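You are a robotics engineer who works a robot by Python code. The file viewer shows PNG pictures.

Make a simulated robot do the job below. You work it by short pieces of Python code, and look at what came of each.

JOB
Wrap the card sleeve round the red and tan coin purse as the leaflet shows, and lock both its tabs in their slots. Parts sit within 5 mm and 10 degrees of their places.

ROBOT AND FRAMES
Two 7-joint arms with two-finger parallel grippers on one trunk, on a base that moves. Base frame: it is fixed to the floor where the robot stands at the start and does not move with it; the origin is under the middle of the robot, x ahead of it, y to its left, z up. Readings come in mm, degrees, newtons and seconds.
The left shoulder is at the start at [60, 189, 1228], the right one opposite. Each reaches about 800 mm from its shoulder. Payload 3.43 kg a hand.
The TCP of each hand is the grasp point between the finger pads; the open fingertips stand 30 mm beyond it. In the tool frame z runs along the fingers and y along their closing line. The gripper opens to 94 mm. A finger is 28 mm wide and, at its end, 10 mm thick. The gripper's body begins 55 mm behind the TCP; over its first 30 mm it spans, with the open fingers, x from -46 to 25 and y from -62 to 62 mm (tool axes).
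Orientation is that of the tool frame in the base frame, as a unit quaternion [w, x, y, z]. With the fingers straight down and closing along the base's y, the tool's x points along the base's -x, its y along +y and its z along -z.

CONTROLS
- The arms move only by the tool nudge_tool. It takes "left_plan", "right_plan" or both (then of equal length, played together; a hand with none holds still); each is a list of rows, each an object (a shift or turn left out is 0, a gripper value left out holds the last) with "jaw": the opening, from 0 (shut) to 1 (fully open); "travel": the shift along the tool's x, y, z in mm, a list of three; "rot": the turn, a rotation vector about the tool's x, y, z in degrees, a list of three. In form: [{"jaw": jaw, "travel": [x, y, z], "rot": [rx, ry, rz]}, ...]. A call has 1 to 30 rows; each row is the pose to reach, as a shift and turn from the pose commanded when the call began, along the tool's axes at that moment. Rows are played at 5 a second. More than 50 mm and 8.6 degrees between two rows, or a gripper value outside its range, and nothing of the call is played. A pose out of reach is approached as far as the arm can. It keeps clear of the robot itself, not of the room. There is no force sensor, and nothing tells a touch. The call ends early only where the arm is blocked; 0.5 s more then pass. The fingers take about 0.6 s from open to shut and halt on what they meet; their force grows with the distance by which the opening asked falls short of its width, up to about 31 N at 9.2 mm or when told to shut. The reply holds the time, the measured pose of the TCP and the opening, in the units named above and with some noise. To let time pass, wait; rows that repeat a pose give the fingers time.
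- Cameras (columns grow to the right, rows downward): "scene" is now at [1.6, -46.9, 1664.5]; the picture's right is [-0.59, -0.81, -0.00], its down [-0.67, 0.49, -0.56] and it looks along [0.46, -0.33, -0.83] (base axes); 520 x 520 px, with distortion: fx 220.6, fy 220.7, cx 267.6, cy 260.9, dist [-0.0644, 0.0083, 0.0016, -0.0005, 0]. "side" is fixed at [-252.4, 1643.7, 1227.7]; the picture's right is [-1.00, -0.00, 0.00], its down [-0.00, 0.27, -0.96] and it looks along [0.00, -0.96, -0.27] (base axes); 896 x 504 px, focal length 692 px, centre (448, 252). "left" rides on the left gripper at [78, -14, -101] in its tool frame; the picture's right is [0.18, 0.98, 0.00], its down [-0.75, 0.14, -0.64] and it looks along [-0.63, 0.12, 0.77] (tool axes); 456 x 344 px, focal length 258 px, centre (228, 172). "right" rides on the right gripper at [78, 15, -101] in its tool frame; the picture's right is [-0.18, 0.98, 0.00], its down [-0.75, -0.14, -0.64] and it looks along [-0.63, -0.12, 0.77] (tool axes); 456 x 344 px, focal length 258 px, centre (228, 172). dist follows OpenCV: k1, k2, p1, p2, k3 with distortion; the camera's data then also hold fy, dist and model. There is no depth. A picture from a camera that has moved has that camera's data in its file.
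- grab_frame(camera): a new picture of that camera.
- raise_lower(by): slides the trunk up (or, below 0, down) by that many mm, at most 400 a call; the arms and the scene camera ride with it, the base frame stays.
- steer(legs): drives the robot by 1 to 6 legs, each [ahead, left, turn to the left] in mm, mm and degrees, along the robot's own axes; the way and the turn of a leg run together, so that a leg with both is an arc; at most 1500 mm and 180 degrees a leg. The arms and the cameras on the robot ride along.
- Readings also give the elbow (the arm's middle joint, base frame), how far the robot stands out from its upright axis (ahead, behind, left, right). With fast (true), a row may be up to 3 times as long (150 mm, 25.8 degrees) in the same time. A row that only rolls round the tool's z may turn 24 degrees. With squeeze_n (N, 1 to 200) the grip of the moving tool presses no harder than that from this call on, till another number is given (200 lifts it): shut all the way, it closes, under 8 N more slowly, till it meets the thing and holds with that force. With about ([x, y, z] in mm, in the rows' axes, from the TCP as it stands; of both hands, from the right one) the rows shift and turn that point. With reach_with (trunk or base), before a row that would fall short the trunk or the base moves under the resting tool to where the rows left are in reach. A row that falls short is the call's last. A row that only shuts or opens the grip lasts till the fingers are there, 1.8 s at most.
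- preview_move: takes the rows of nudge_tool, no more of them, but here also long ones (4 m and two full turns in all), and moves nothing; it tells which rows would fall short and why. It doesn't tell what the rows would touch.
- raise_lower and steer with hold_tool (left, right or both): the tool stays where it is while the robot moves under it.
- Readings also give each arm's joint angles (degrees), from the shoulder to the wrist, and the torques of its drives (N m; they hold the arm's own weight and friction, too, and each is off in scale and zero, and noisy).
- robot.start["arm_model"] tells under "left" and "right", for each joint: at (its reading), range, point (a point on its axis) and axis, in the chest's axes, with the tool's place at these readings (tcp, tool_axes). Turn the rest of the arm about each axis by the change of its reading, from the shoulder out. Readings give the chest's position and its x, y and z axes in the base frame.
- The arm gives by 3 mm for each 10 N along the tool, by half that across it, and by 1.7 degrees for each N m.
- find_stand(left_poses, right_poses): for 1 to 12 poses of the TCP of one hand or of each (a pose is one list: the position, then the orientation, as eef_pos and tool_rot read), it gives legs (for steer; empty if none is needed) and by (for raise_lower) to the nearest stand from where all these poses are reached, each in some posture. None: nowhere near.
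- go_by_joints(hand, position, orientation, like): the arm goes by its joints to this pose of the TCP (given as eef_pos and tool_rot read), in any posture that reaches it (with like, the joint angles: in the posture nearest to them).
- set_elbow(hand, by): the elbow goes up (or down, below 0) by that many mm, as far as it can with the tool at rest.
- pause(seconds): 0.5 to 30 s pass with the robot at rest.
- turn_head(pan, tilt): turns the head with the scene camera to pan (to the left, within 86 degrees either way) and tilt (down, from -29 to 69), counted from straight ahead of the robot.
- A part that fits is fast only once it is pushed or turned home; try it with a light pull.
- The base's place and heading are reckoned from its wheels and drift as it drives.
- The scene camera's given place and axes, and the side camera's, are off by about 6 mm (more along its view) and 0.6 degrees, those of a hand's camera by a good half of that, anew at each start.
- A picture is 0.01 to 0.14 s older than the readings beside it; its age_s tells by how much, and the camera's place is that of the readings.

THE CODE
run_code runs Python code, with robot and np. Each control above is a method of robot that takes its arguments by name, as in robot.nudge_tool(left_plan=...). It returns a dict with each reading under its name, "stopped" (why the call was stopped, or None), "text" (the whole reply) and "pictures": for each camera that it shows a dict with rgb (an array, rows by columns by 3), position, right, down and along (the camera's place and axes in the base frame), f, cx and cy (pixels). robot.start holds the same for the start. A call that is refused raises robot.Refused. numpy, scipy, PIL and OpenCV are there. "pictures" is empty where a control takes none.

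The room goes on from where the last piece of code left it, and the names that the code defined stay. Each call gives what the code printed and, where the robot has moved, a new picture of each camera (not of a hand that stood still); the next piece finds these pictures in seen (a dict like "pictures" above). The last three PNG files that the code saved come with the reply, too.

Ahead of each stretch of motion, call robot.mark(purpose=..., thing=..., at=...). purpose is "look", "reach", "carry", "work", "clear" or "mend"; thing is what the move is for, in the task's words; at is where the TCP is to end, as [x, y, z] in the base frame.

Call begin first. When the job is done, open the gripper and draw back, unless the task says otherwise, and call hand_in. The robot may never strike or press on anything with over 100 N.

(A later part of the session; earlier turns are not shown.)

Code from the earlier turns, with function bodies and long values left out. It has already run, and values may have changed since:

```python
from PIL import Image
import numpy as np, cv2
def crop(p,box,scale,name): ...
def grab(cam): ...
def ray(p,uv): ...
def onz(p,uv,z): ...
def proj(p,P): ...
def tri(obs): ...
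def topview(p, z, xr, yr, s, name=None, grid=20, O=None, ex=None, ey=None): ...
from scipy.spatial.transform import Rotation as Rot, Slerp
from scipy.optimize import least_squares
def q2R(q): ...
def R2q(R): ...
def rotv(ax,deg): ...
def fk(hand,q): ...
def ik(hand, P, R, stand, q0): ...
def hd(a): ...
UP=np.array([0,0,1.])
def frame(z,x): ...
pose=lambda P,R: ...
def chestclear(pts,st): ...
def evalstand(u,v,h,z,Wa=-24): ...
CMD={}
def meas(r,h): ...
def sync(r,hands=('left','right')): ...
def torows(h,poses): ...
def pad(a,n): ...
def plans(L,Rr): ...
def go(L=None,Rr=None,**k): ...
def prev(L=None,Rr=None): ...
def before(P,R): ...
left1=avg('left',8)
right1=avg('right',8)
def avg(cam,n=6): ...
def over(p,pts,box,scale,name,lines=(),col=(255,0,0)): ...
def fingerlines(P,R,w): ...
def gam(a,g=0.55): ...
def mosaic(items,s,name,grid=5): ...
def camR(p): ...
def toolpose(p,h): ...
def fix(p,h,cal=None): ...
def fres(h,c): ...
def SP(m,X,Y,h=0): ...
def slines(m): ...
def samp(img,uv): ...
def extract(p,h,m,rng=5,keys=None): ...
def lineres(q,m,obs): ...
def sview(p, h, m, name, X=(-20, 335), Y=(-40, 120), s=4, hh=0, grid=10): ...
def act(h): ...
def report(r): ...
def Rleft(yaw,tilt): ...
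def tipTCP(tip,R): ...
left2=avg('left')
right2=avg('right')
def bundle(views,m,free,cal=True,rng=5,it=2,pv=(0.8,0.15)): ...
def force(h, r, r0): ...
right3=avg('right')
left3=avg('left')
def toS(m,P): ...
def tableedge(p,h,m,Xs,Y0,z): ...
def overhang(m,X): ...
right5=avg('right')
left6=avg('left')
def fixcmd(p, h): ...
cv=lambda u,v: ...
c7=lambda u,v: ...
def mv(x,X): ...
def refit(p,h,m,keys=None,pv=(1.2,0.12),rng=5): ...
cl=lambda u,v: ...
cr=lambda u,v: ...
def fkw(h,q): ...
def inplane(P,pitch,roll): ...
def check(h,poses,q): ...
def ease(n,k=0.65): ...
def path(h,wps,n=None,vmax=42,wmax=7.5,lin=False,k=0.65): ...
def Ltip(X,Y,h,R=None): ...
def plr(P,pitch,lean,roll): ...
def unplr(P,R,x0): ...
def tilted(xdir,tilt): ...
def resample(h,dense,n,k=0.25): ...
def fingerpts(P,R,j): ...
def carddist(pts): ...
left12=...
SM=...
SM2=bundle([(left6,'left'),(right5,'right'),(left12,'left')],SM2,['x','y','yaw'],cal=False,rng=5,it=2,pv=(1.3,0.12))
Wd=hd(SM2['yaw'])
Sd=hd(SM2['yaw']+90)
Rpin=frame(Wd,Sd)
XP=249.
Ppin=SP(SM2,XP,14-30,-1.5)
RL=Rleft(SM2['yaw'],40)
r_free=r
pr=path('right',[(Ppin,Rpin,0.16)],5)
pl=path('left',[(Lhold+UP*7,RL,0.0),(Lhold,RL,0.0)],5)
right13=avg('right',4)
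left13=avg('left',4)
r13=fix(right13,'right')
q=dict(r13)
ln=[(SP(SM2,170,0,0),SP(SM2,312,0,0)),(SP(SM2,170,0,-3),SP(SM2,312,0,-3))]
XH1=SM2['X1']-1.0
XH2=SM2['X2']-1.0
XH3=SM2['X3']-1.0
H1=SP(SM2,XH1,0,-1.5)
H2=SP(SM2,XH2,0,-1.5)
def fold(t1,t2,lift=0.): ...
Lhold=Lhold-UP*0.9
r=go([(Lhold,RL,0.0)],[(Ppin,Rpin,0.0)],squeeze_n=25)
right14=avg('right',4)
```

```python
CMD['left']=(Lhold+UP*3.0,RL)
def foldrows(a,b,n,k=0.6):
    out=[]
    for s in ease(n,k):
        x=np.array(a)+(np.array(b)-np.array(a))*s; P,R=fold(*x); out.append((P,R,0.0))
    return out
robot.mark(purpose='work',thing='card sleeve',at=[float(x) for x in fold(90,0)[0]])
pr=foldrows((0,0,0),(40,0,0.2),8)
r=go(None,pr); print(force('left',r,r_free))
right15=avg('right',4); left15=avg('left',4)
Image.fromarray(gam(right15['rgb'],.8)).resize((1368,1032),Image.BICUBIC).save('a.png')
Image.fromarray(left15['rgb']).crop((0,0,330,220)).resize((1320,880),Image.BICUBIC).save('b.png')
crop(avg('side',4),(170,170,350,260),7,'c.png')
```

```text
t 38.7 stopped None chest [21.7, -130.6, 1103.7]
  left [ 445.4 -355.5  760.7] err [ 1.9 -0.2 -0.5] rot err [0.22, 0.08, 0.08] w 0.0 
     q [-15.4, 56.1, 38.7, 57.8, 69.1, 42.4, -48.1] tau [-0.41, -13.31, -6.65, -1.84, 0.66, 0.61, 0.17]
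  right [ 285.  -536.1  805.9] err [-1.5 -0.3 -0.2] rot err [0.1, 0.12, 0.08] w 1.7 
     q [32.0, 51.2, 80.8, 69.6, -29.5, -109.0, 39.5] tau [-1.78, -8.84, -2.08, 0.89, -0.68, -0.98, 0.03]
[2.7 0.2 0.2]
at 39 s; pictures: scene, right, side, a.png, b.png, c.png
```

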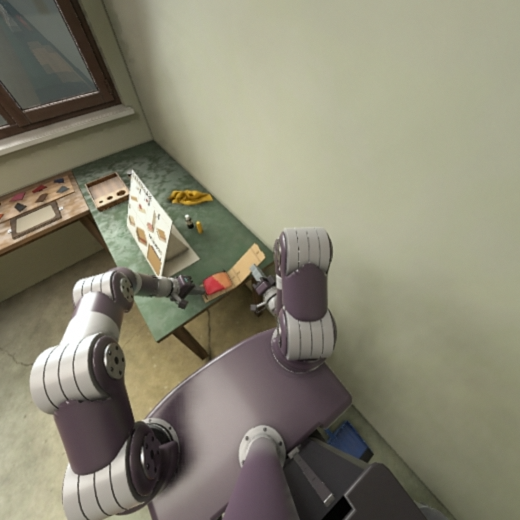

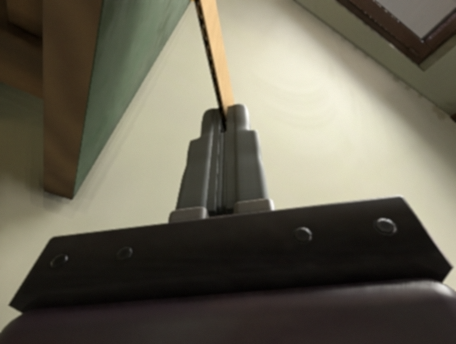

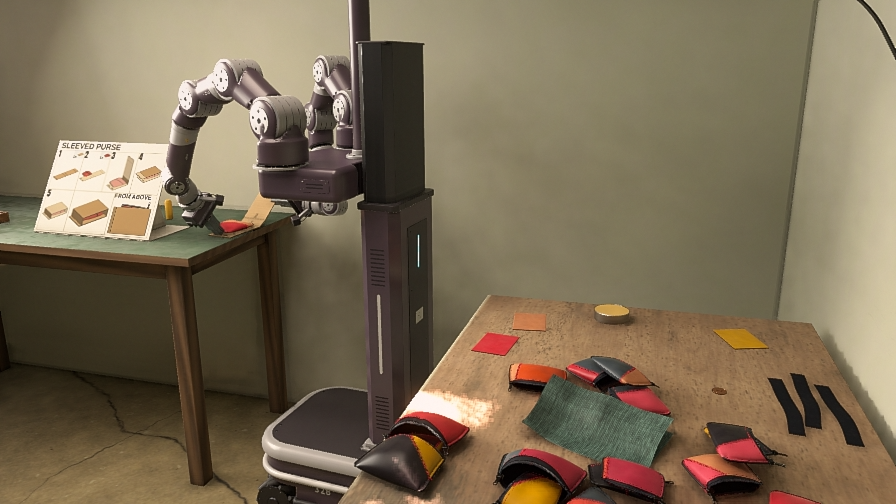

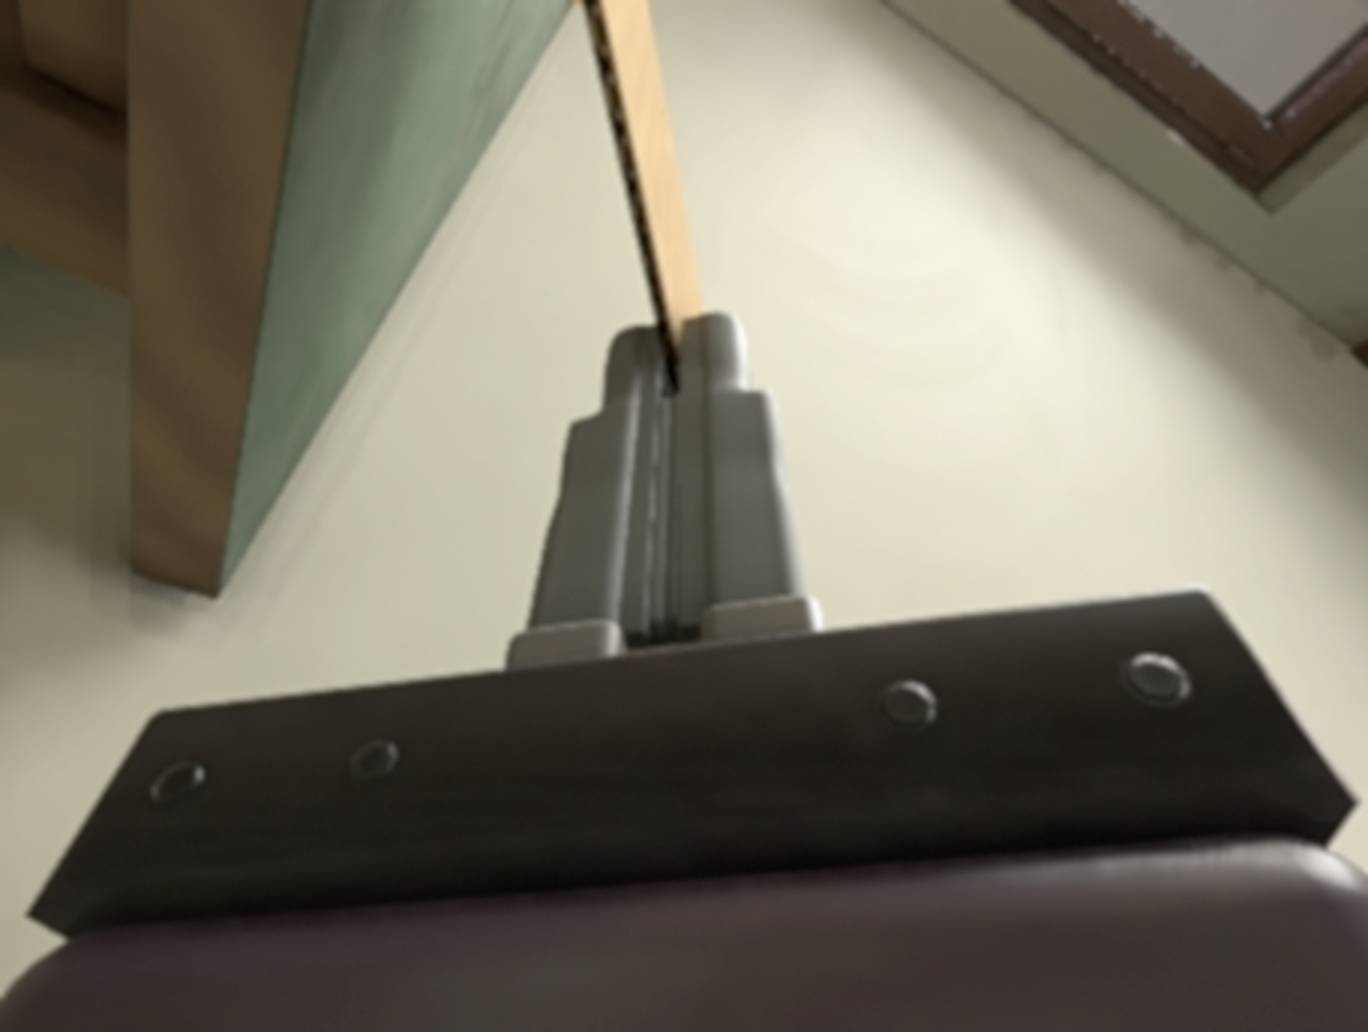

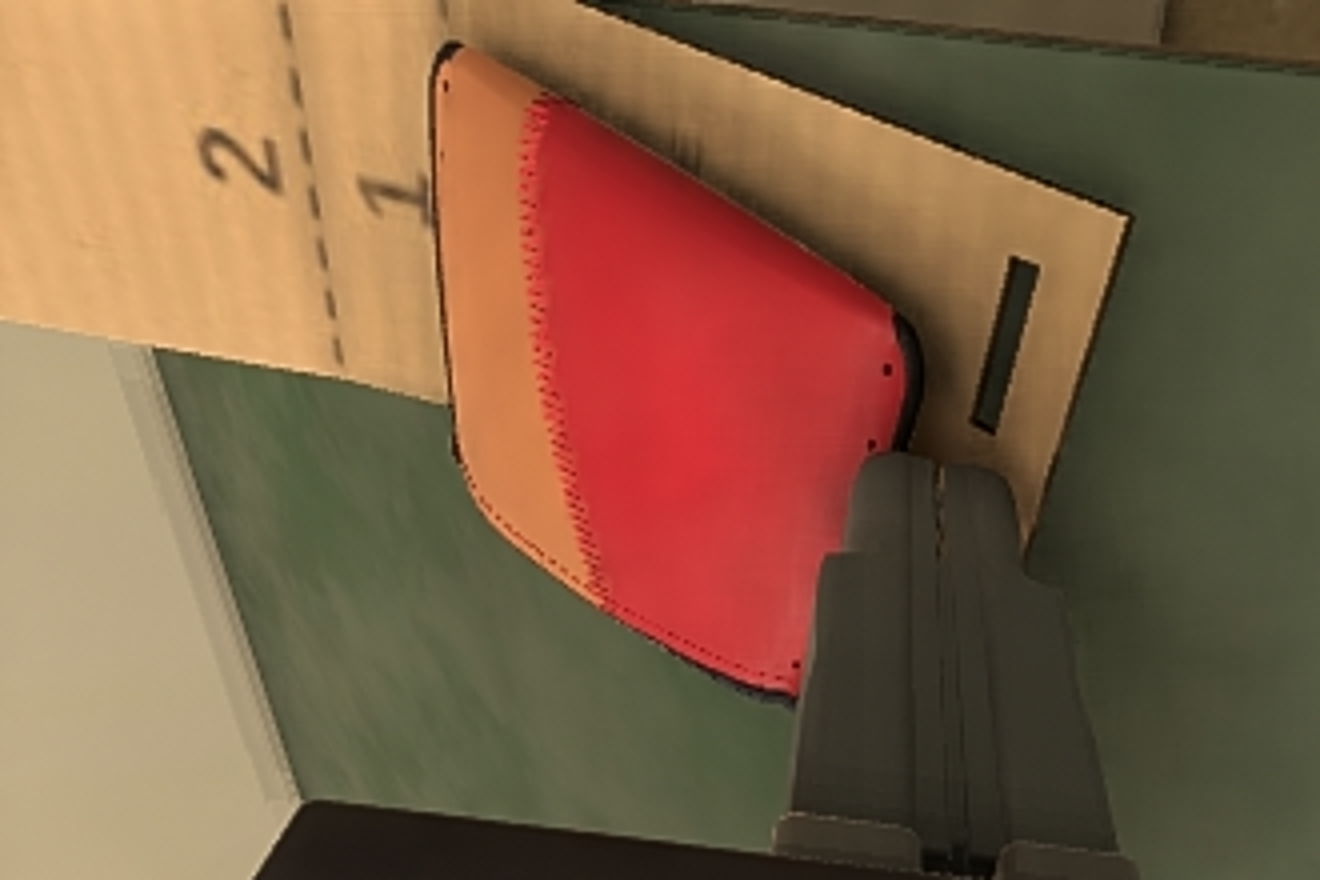

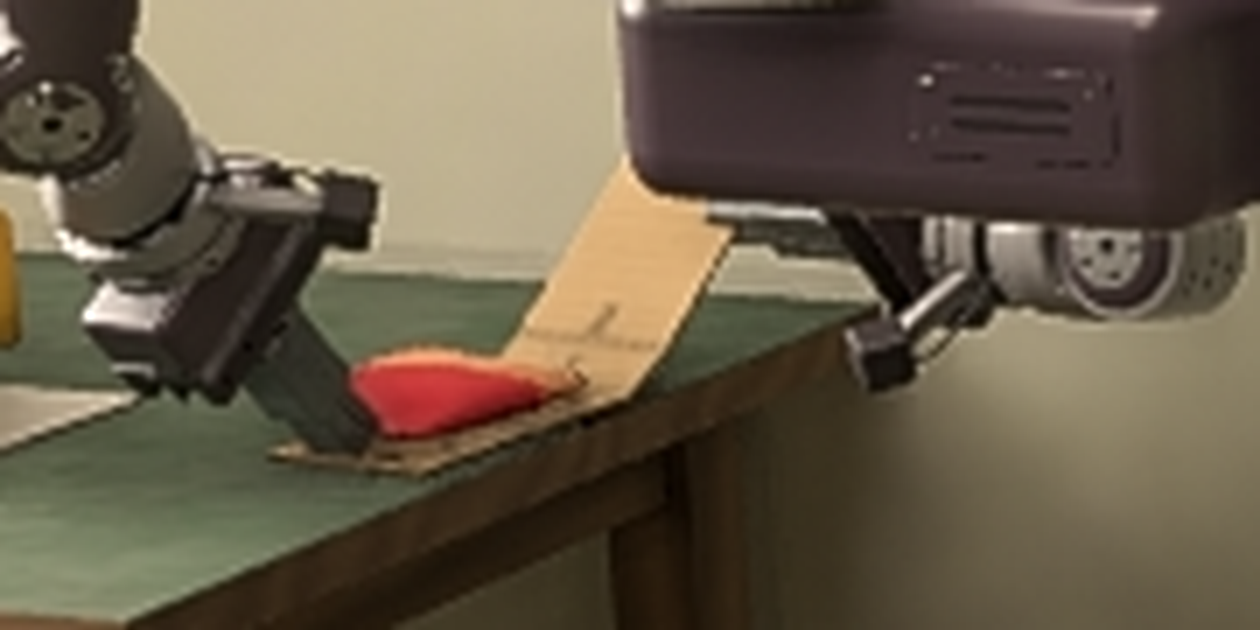

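```python
def chain(m,a1,a2,a3,tilt=0.):
    # returns a function (panel, X, Y, h) -> world; h=0 is the printed (inner) face
    Wd_=hd(m['yaw']); O=SP(m,0,0,-3)
    Hs=[SP(m,X,0,-1.5) for X in (XH1,XH2,XH3)]
    def f(k,X,Y,h=0.):
        P=SP(m,X,Y,h)
        for i,a in reversed(list(enumerate((a1,a2,a3)[:k]))): P=Hs[i]+rotv(Wd_,-a)@(P-Hs[i])
        return O+rotv(Wd_,-tilt)@(P-O)
    return f
def outline(m,a1,a2,a3,tilt=0.,h=0.):
    f=chain(m,a1,a2,a3,tilt); W=m['W']; Xs=[0,XH1,XH2,XH3,m['L']]; L=[]
    for k in range(4):
        hh=h if k else 0
        for Y in (0,W): L.append((f(k,Xs[k],Y,hh),f(k,Xs[k+1],Y,hh)))
    L+=[(f(0,0,0),f(0,0,W)),(f(1,m['X1'],0,h),f(1,m['X1'],W,h)),(f(2,m['X2'],0,h),f(2,m['X2'],W,h)),(f(3,m['X3'],0,h),f(3,m['X3'],W,h))]
    for y0,y1 in ((9.1,32.9),(W-32.9,W-9.1)):
        c=[f(0,9.4,y0),f(0,14.2,y0),f(0,14.2,y1),f(0,9.4,y1)]; L+=[(c[i],c[(i+1)%4]) for i in range(4)]
    e=m['L']; pts=[(e,0),(e,10.5),(e+3,11.5),(e+3,30.5),(e,31.5),(e,W-31.5),(e+3,W-30.5),(e+3,W-11.5),(e,W-10.5),(e,W)]
    L+=[(f(3,*pts[i],h),f(3,*pts[i+1],h)) for i in range(len(pts)-1)]
    return L
l13=refit(left13,'left',SM2,['near','end','s1','far','c2'])
l15=dict(l13); l15['rgb']=left15['rgb']
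over(l15,[],(0,0,330,220),4.2,'a.png',outline(SM2,40,0,0),col=(0,255,255))
d=np.abs(left15['rgb'].astype(int)-left13['rgb'].astype(int)).astype(np.uint8)
Image.fromarray(np.dstack([left13['rgb'][...,0],left15['rgb'][...,0],left15['rgb'][...,0]])).crop((0,0,456,220)).resize((1368,660),Image.BICUBIC).save('b.png')
```

```text
refit [-0.67, -0.75, -0.67, 0.0, 0.04, 0.1] {'near': 41, 'far': 82, 'end': 15, 'c2': 29, 's1': 5}
at 39 s; pictures: a.png, b.png
```

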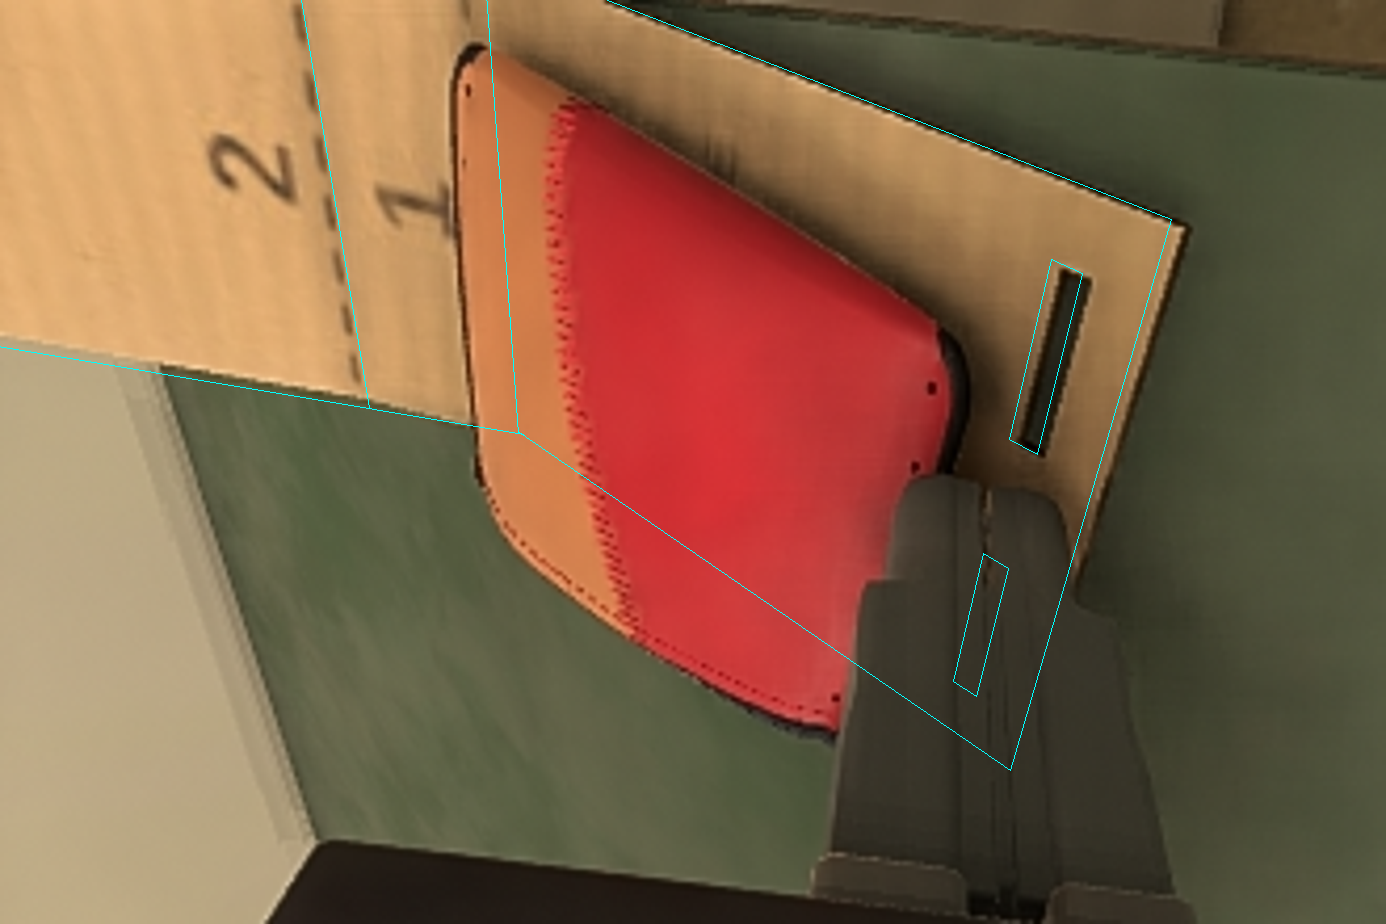

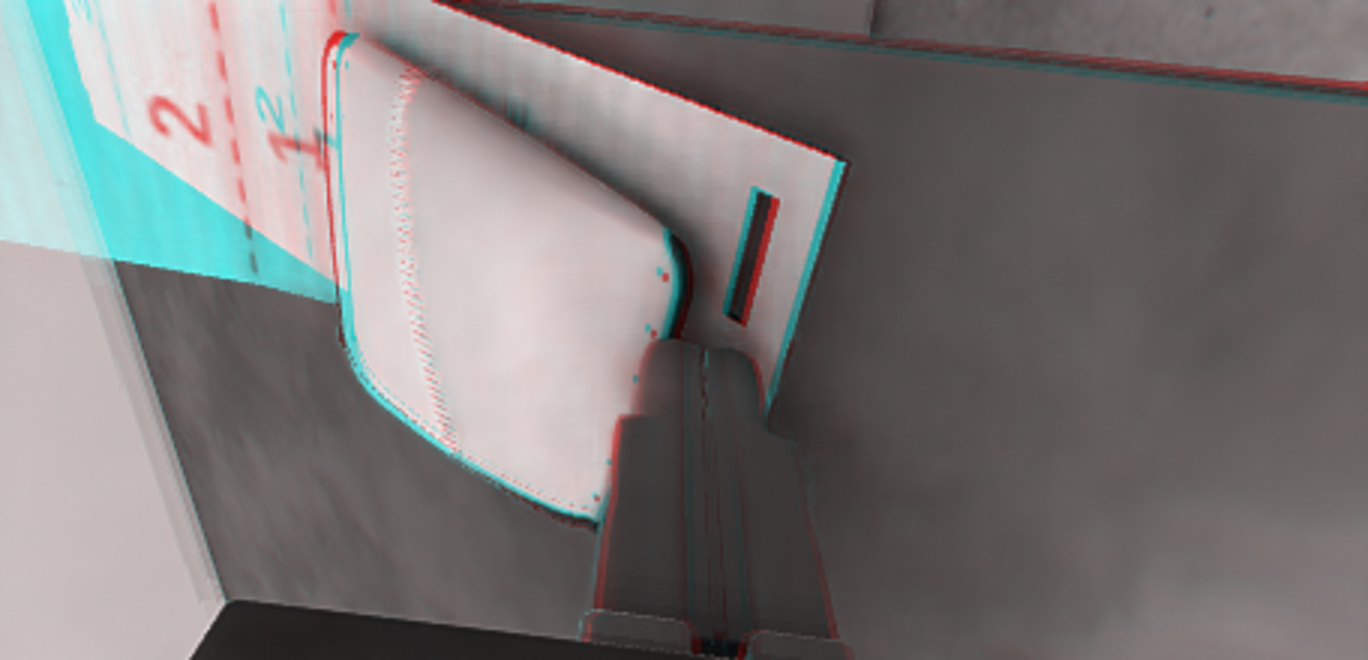

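```python
pr=foldrows((40,0,0.2),(90,0,0.3),9)
r=go(None,pr); print(force('left',r,r_free))
right16=avg('right',4); left16=avg('left',4)
l16=dict(l13); l16['rgb']=left16['rgb']
over(l16,[],(0,0,330,220),4.2,'a.png',outline(SM2,90,0,0),col=(0,255,255))
crop(avg('side',4),(170,150,350,260),7,'b.png')
Image.fromarray(gam(right16['rgb'],.8)).resize((1368,1032),Image.BICUBIC).save('c.png')
```

```text
t 40.9 stopped None chest [22.9, -128.6, 1104.2]
  left [ 445.2 -355.7  760.6] err [ 1.7 -0.4 -0.6] rot err [0.12, 0.17, 0.09] w 0.0 
     q [-15.4, 56.1, 38.8, 57.8, 69.2, 42.5, -48.2] tau [0.57, -12.85, -6.7, -2.18, 0.49, 0.32, 0.09]
  right [ 322.3 -456.6  850.1] err [-2.1 -1.2  2.4] rot err [0.41, -0.16, -0.02] w 1.7 
     q [-3.1, 38.2, 85.9, 79.3, 8.0, -113.4, 3.4] tau [-1.81, -8.81, -2.24, 1.14, -0.3, -1.27, 0.15]
[ 0.7 -0.3  1.8]
at 41 s; pictures: scene, right, side, a.png, b.png, c.png
```

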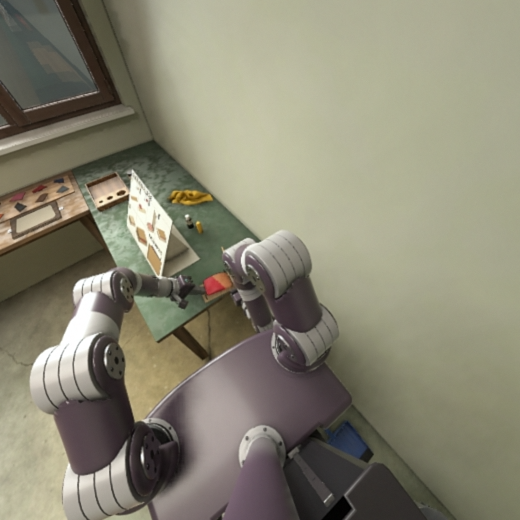

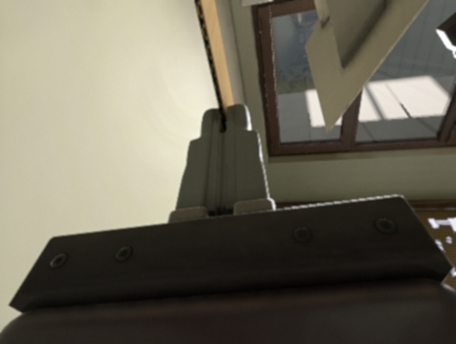

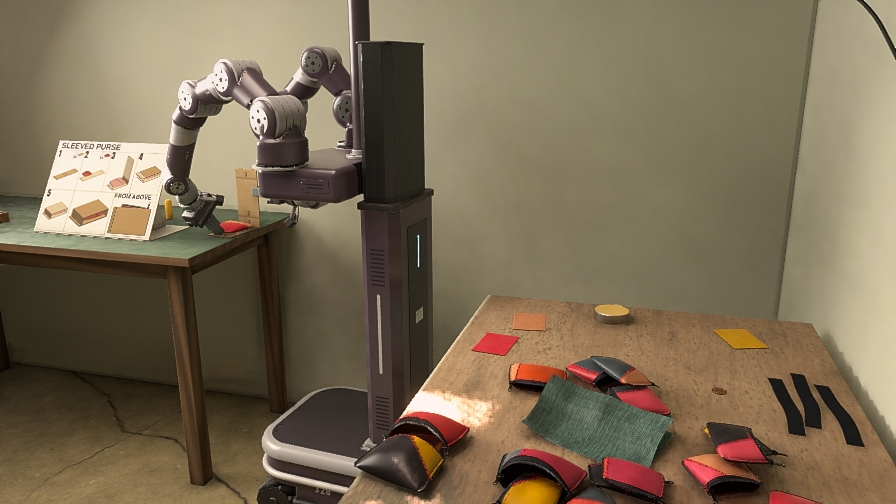

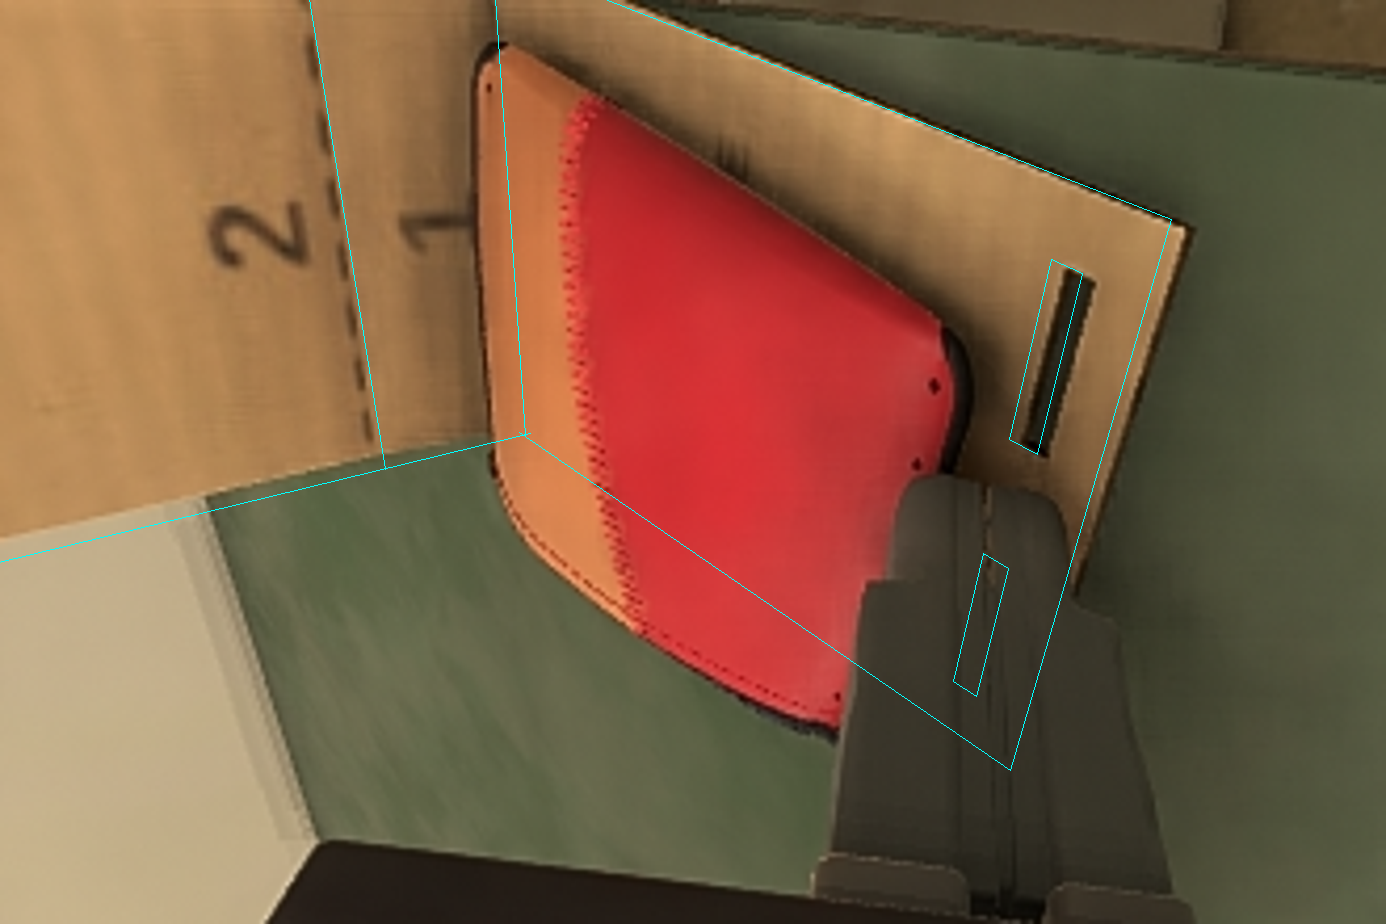

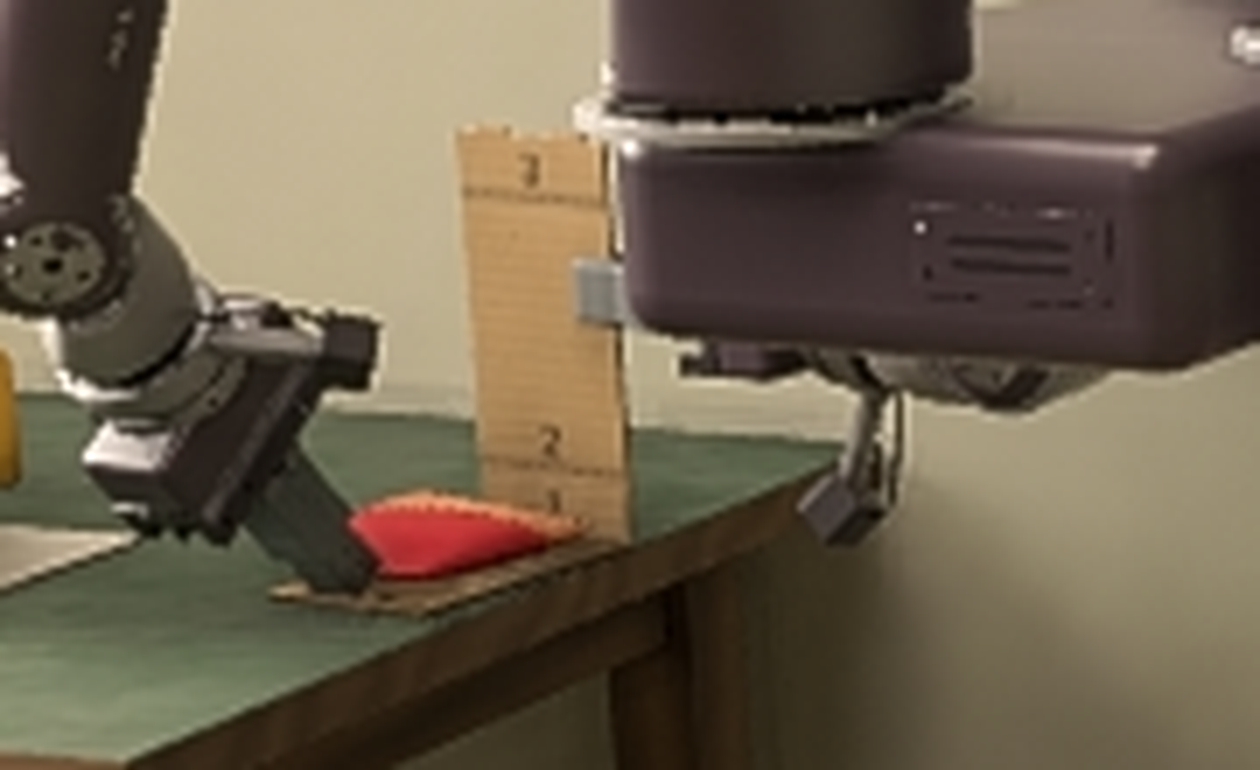

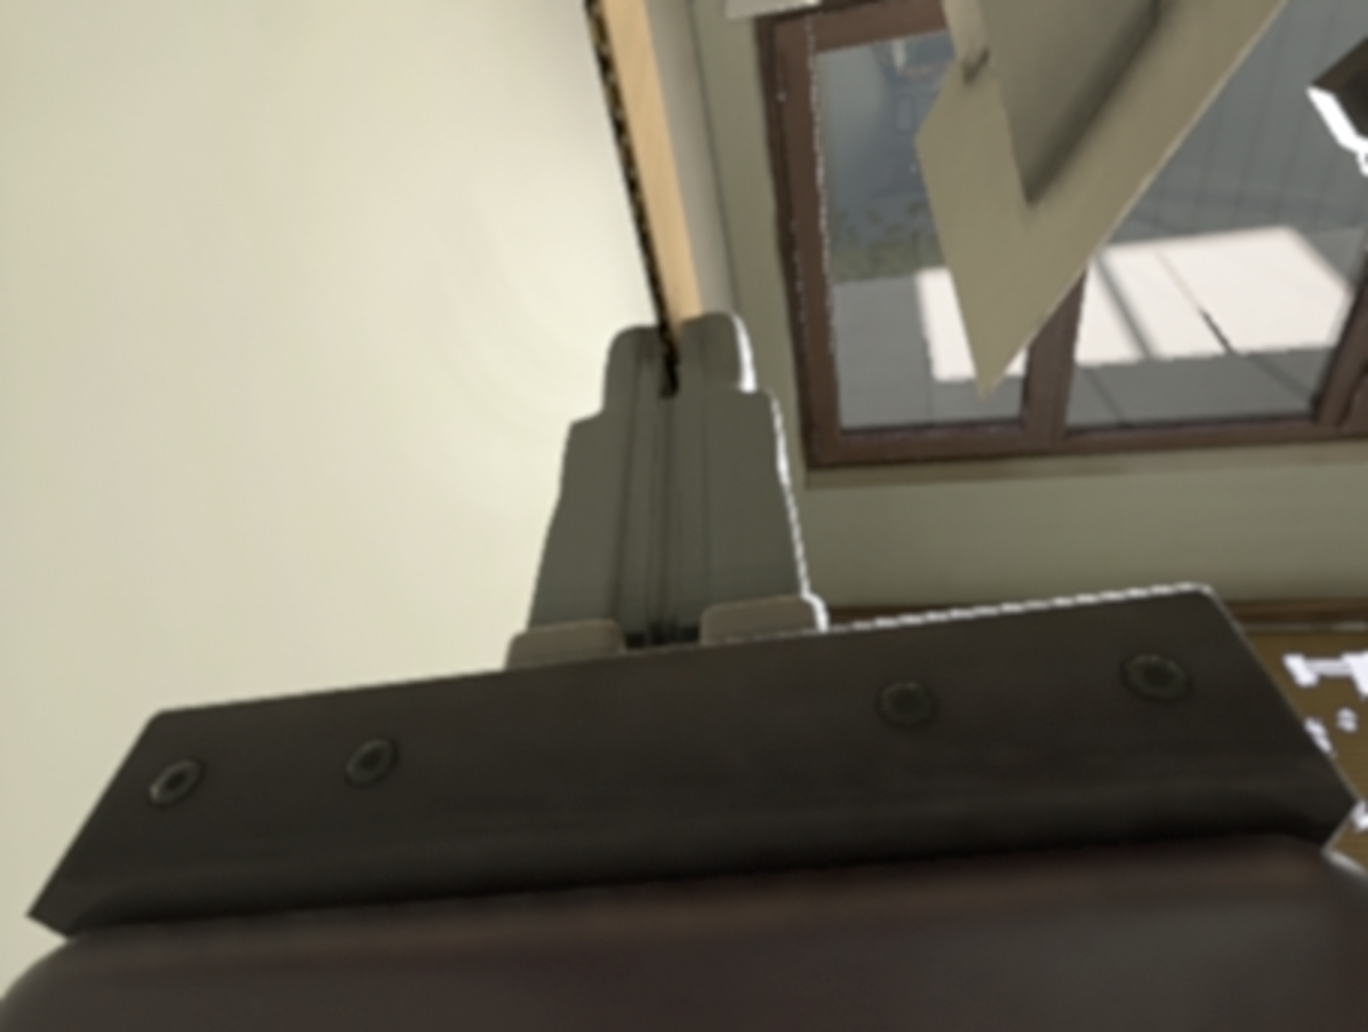

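```python
def align_static(pa,qa,pb,mask,z=729.7):
    # camera pose of picture pb from the table's texture and edge, given picture pa with pose qa
    ga=cv2.GaussianBlur(pa['rgb'].astype(np.float32).mean(2),(0,0),1.0); gb=cv2.GaussianBlur(pb['rgb'].astype(np.float32).mean(2),(0,0),1.0)
    ga=ga-cv2.GaussianBlur(ga,(0,0),6); gb=gb-cv2.GaussianBlur(gb,(0,0),6)
    v,u=np.where(mask); uv=np.c_[u,v]+.5; uv=uv[::3]
    Pw=np.array([onz(qa,x,z) for x in uv]); ia=samp(ga,uv)
    Rc=np.array([qa['right'],qa['down'],qa['along']]).T
    def cam(e):
        q=dict(qa); q['position']=qa['position']+e[:3]; q['right'],q['down'],q['along']=(Rot.from_rotvec(np.radians(e[3:6])).as_matrix()@Rc).T; q['rgb']=pb['rgb']; return q
    s=least_squares(lambda e:np.r_[(samp(gb,proj(cam(e),Pw))*(1+e[6])-ia)/2.0,e[:3]/2,e[3:6]/.2],np.zeros(7),loss='soft_l1',diff_step=None,x_scale=[1,1,1,.2,.2,.2,.1],jac='3-point')
    print('cam shift',np.round(s.x,2).tolist(),'in sleeve axes',np.round([-s.x[:3]@Sd,s.x[:3]@Wd],2)); return cam(s.x)
mask=np.zeros((344,456),bool); mask[12:195,300:450]=True; mask[130:190,75:110]=True
yy,xx=np.mgrid[:344,:456]; mask&=(yy>14+(xx-290)*0.1)
l16=align_static(left13,l13,left16,mask)
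def fitbase(q,m,keys=('near','end','s1'),free=('x','y','yaw')):
    global fix
    keep=fix; fix=lambda p,h,cal=None:p
    try:
        m=dict(m)
        for _ in range(2):
            o=[a for a in extract(q,None,m,6,keys)]
            o=[a for a in o if toS(m,onz(q,a[1],m['z']))[0]<125]
            w=np.array([np.sqrt(min(1,3/sum(1 for b in o if b[0]==a[0]))) for a in o])
            s=least_squares(lambda x:lineres(q,{**m,**dict(zip(free,x))},o)*w/.3,[m[k] for k in free],loss='soft_l1')
            m.update({k:float(v) for k,v in zip(free,s.x)})
    finally: fix=keep
    print({k:sum(1 for a in o if a[0]==k) for k in keys},'origin in old sleeve axes',np.round(toS(SM2,SP(m,0,0)),2).tolist(),'dyaw %.2f'%(m['yaw']-SM2['yaw']))
    return m
_=fitbase(l13,SM2); SM3=fitbase(l16,SM2)
over(l16,[],(0,0,330,220),4.2,'a.png',outline(SM3,87,3,0),col=(0,255,255))
sview(l16,None,SM3,'b.png',X=(-15,150),Y=(-10,125),s=7,hh=7.8)
```

```text
cam shift [-0.27, 0.4, -0.18, -0.12, -0.38, 0.18, 0.0] in sleeve axes [-0.2 -0.4]
{'near': 40, 'end': 16, 's1': 6} origin in old sleeve axes [0.0, -0.0, 0.0] dyaw -0.01
{'near': 40, 'end': 15, 's1': 4} origin in old sleeve axes [-2.61, 1.07, 0.0] dyaw -0.47
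at 41 s; pictures: a.png, b.png
```

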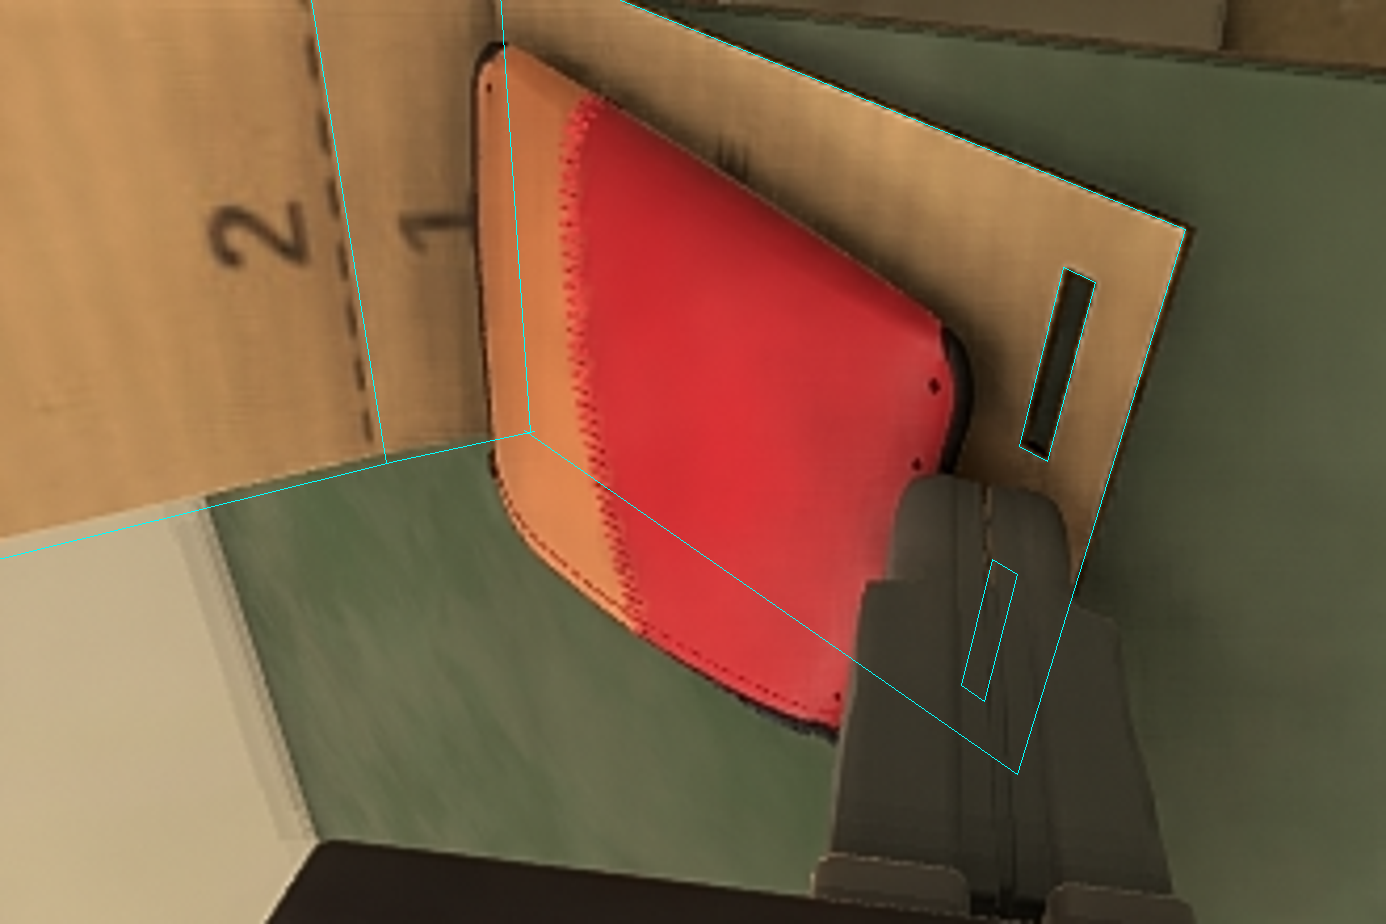

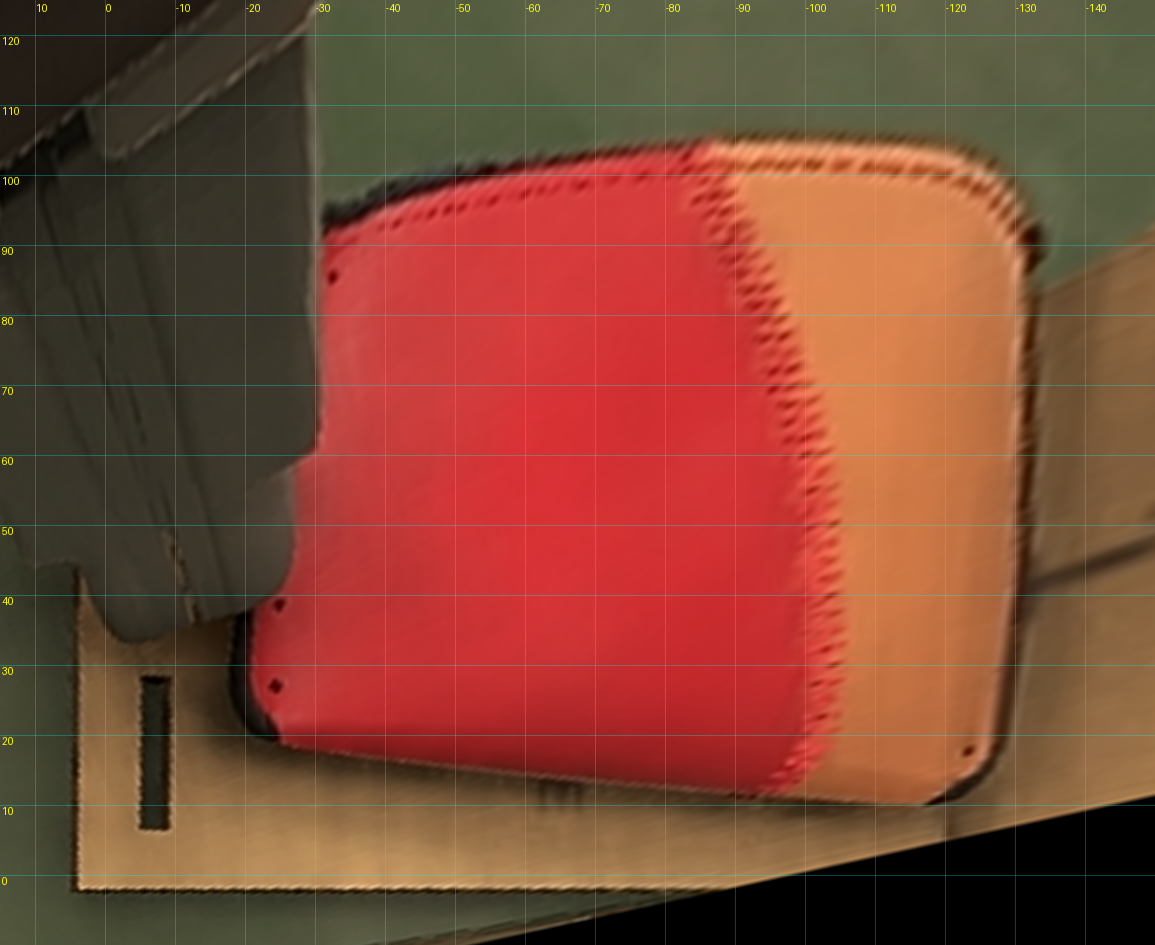

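```python
def fold(t1,t2,lift=0.,dx=0.,dy=0.):
    R1=rotv(Wd,-t1); R2=rotv(Wd,-t2)
    P=H2+R2@(Ppin-H2); P=H1+R1@(P-H1)
    return P+UP*lift-Sd*dx+Wd*dy,R1@R2@Rpin
robot.mark(purpose='work',thing='card sleeve',at=[float(x) for x in fold(90,90)[0]])
pr=foldrows((90,0,0.3,0,0),(90,44,-0.9,-2.8,0.3),9)
r=go(None,pr); print(force('left',r,r_free))
right17=avg('right',4); left17=avg('left',4)
l17=align_static(left13,l13,left17,mask&(xx>200)); SM3=fitbase(l17,SM2)
over(l17,[],(0,0,330,300),3.6,'a.png',outline(SM3,90,44,0),col=(0,255,255))
crop(avg('side',4),(170,150,350,260),7,'b.png')
```

```text
t 43.0 stopped None chest [23.1, -128.1, 1104.2]
  left [ 445.  -355.4  760.6] err [ 1.5 -0.1 -0.5] rot err [0.07, 0.24, 0.1] w 0.0 
     q [-15.4, 56.1, 38.8, 57.8, 69.3, 42.5, -48.2] tau [1.29, -13.4, -6.52, -2.21, 0.52, 0.11, 0.05]
  right [ 351.9 -397.   824.3] err [0.4 1.7 2. ] rot err [0.48, -0.25, 0.13] w 1.7 
     q [-27.0, 46.9, 80.2, 74.0, 32.9, -108.0, -32.3] tau [-0.86, -9.51, -2.28, 1.49, 0.26, -1.1, -0.16]
[ 0.2 -2.3  0.5]
cam shift [0.73, -0.13, 1.09, 0.07, 0.23, 0.19, 0.0] in sleeve axes [-0.2  0.7]
{'near': 39, 'end': 14, 's1': 4} origin in old sleeve axes [-1.34, 1.0, 0.0] dyaw 0.11
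at 43 s; pictures: scene, right, side, a.png, b.png
```

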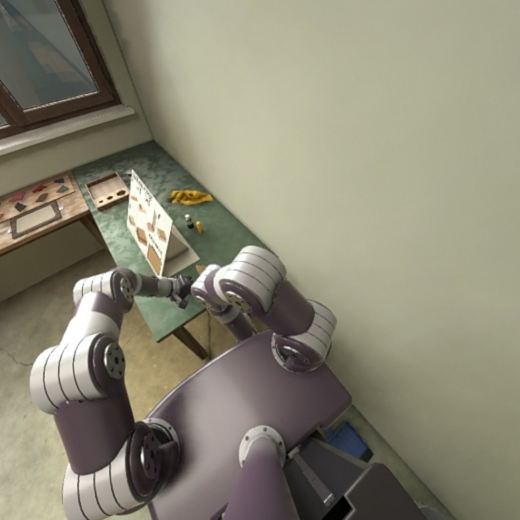

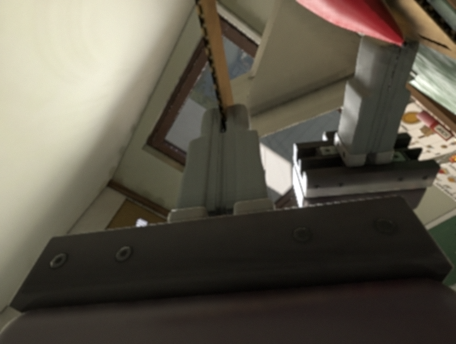

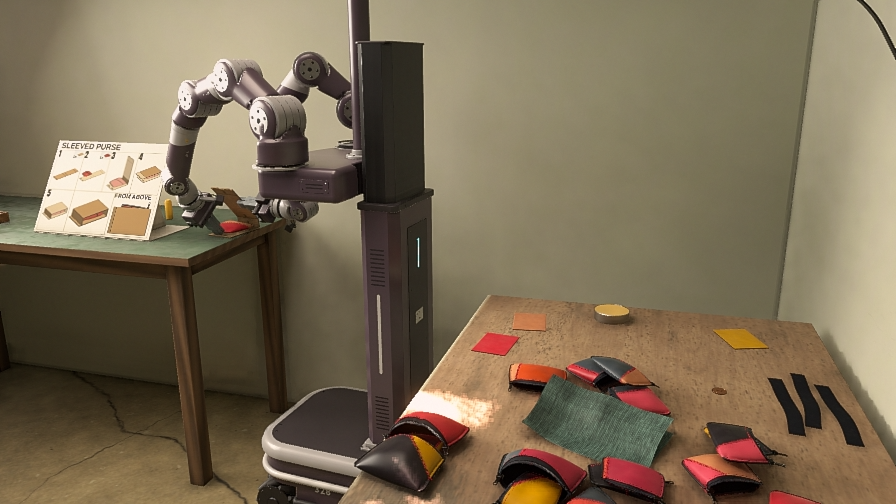

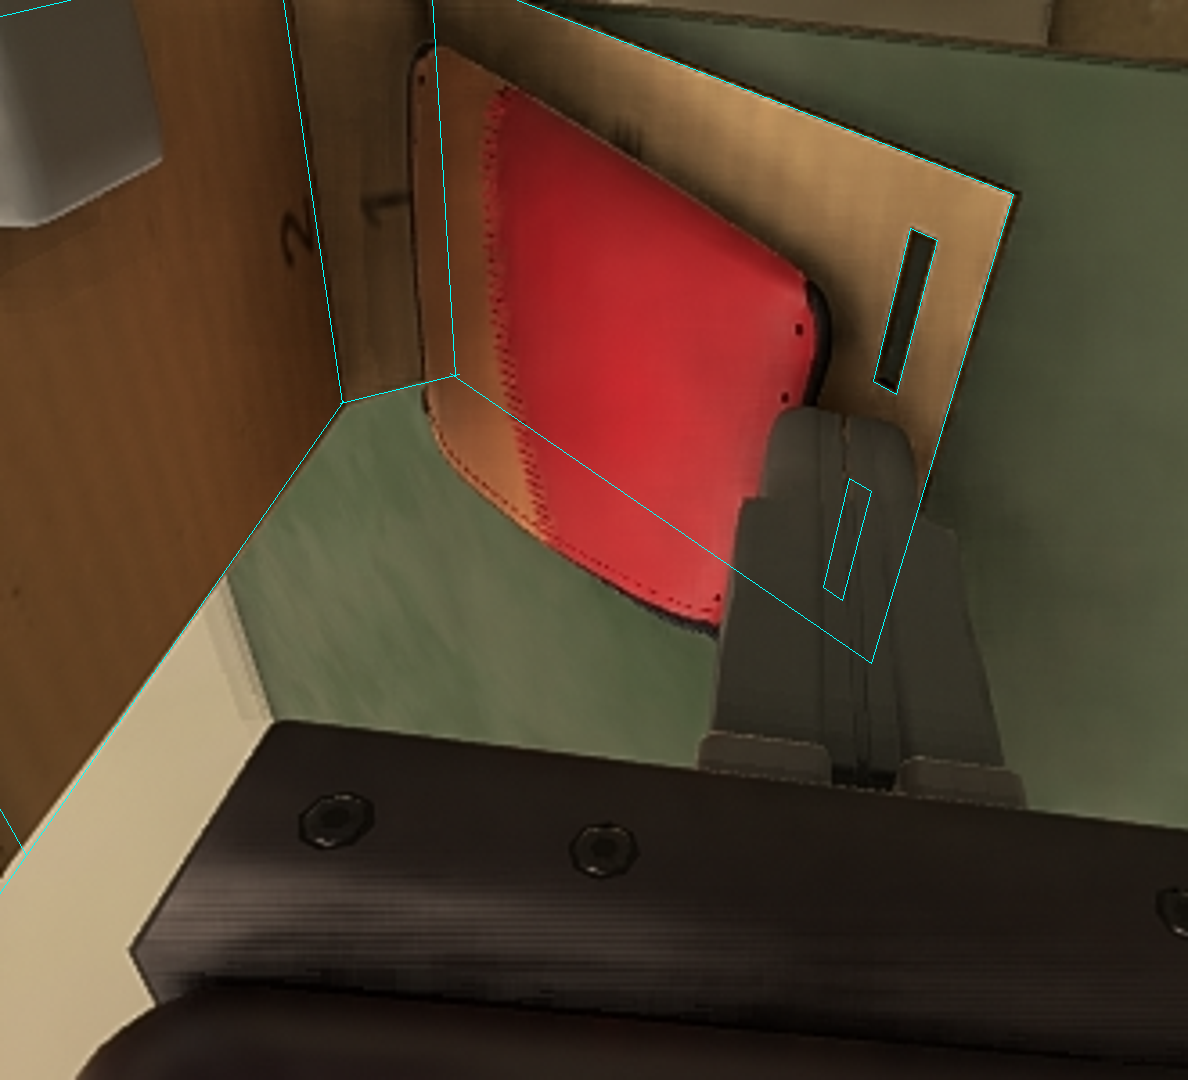

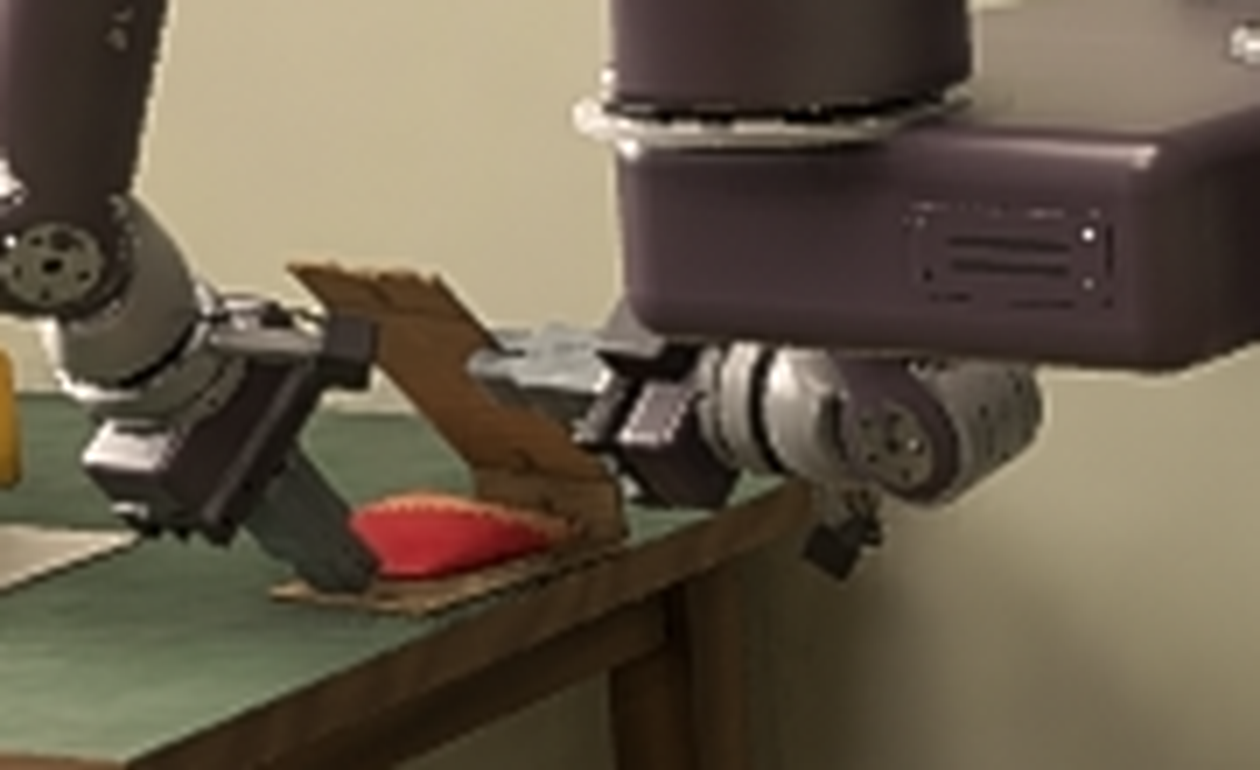

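```python
Lw=Ltip(-42,42,58)
pl=path('left',[(CMD['left'][0]+UP*7+Sd*6,RL,0.0),(Ltip(-34,45,32),RL,0.0),(Lw,RL,0.0)],9,k=0.4)
pr=[(CMD['right'][0],CMD['right'][1],0.0)]*2+foldrows((90,44,-0.9,-2.8,0.3),(90,89.5,-1.3,-2.6,0.3),10)
# clearance of the left hand from the sweeping flap
def lefthull(P,R): return np.array([P+R@np.array([0,y,z]) for y,z in [(-10,30),(-17,8),(-24,-40),(-62,-55),(-62,-85),(10,30),(62,-55)]])
for i,(a,b) in enumerate(zip(pad(pl,len(pr)),pr)):
    tipb=toS(SM2,b[0]-b[1][:,0]*(315.3-XP)); hs=np.array([toS(SM2,x) for x in lefthull(a[0],a[1])])[:,[0,2]]
    poly=hs[[5,0,1,2,3,4,6]].astype(np.float32); print(round(-cv2.pointPolygonTest(poly,(float(tipb[0]),float(tipb[2])),True)),end=' ')
print()
prev(pl,pr)
```

```text
33 34 34 37 44 49 35 23 16 23 30 35 
every row is in reach
at 43 s; pictures: scene, side
```

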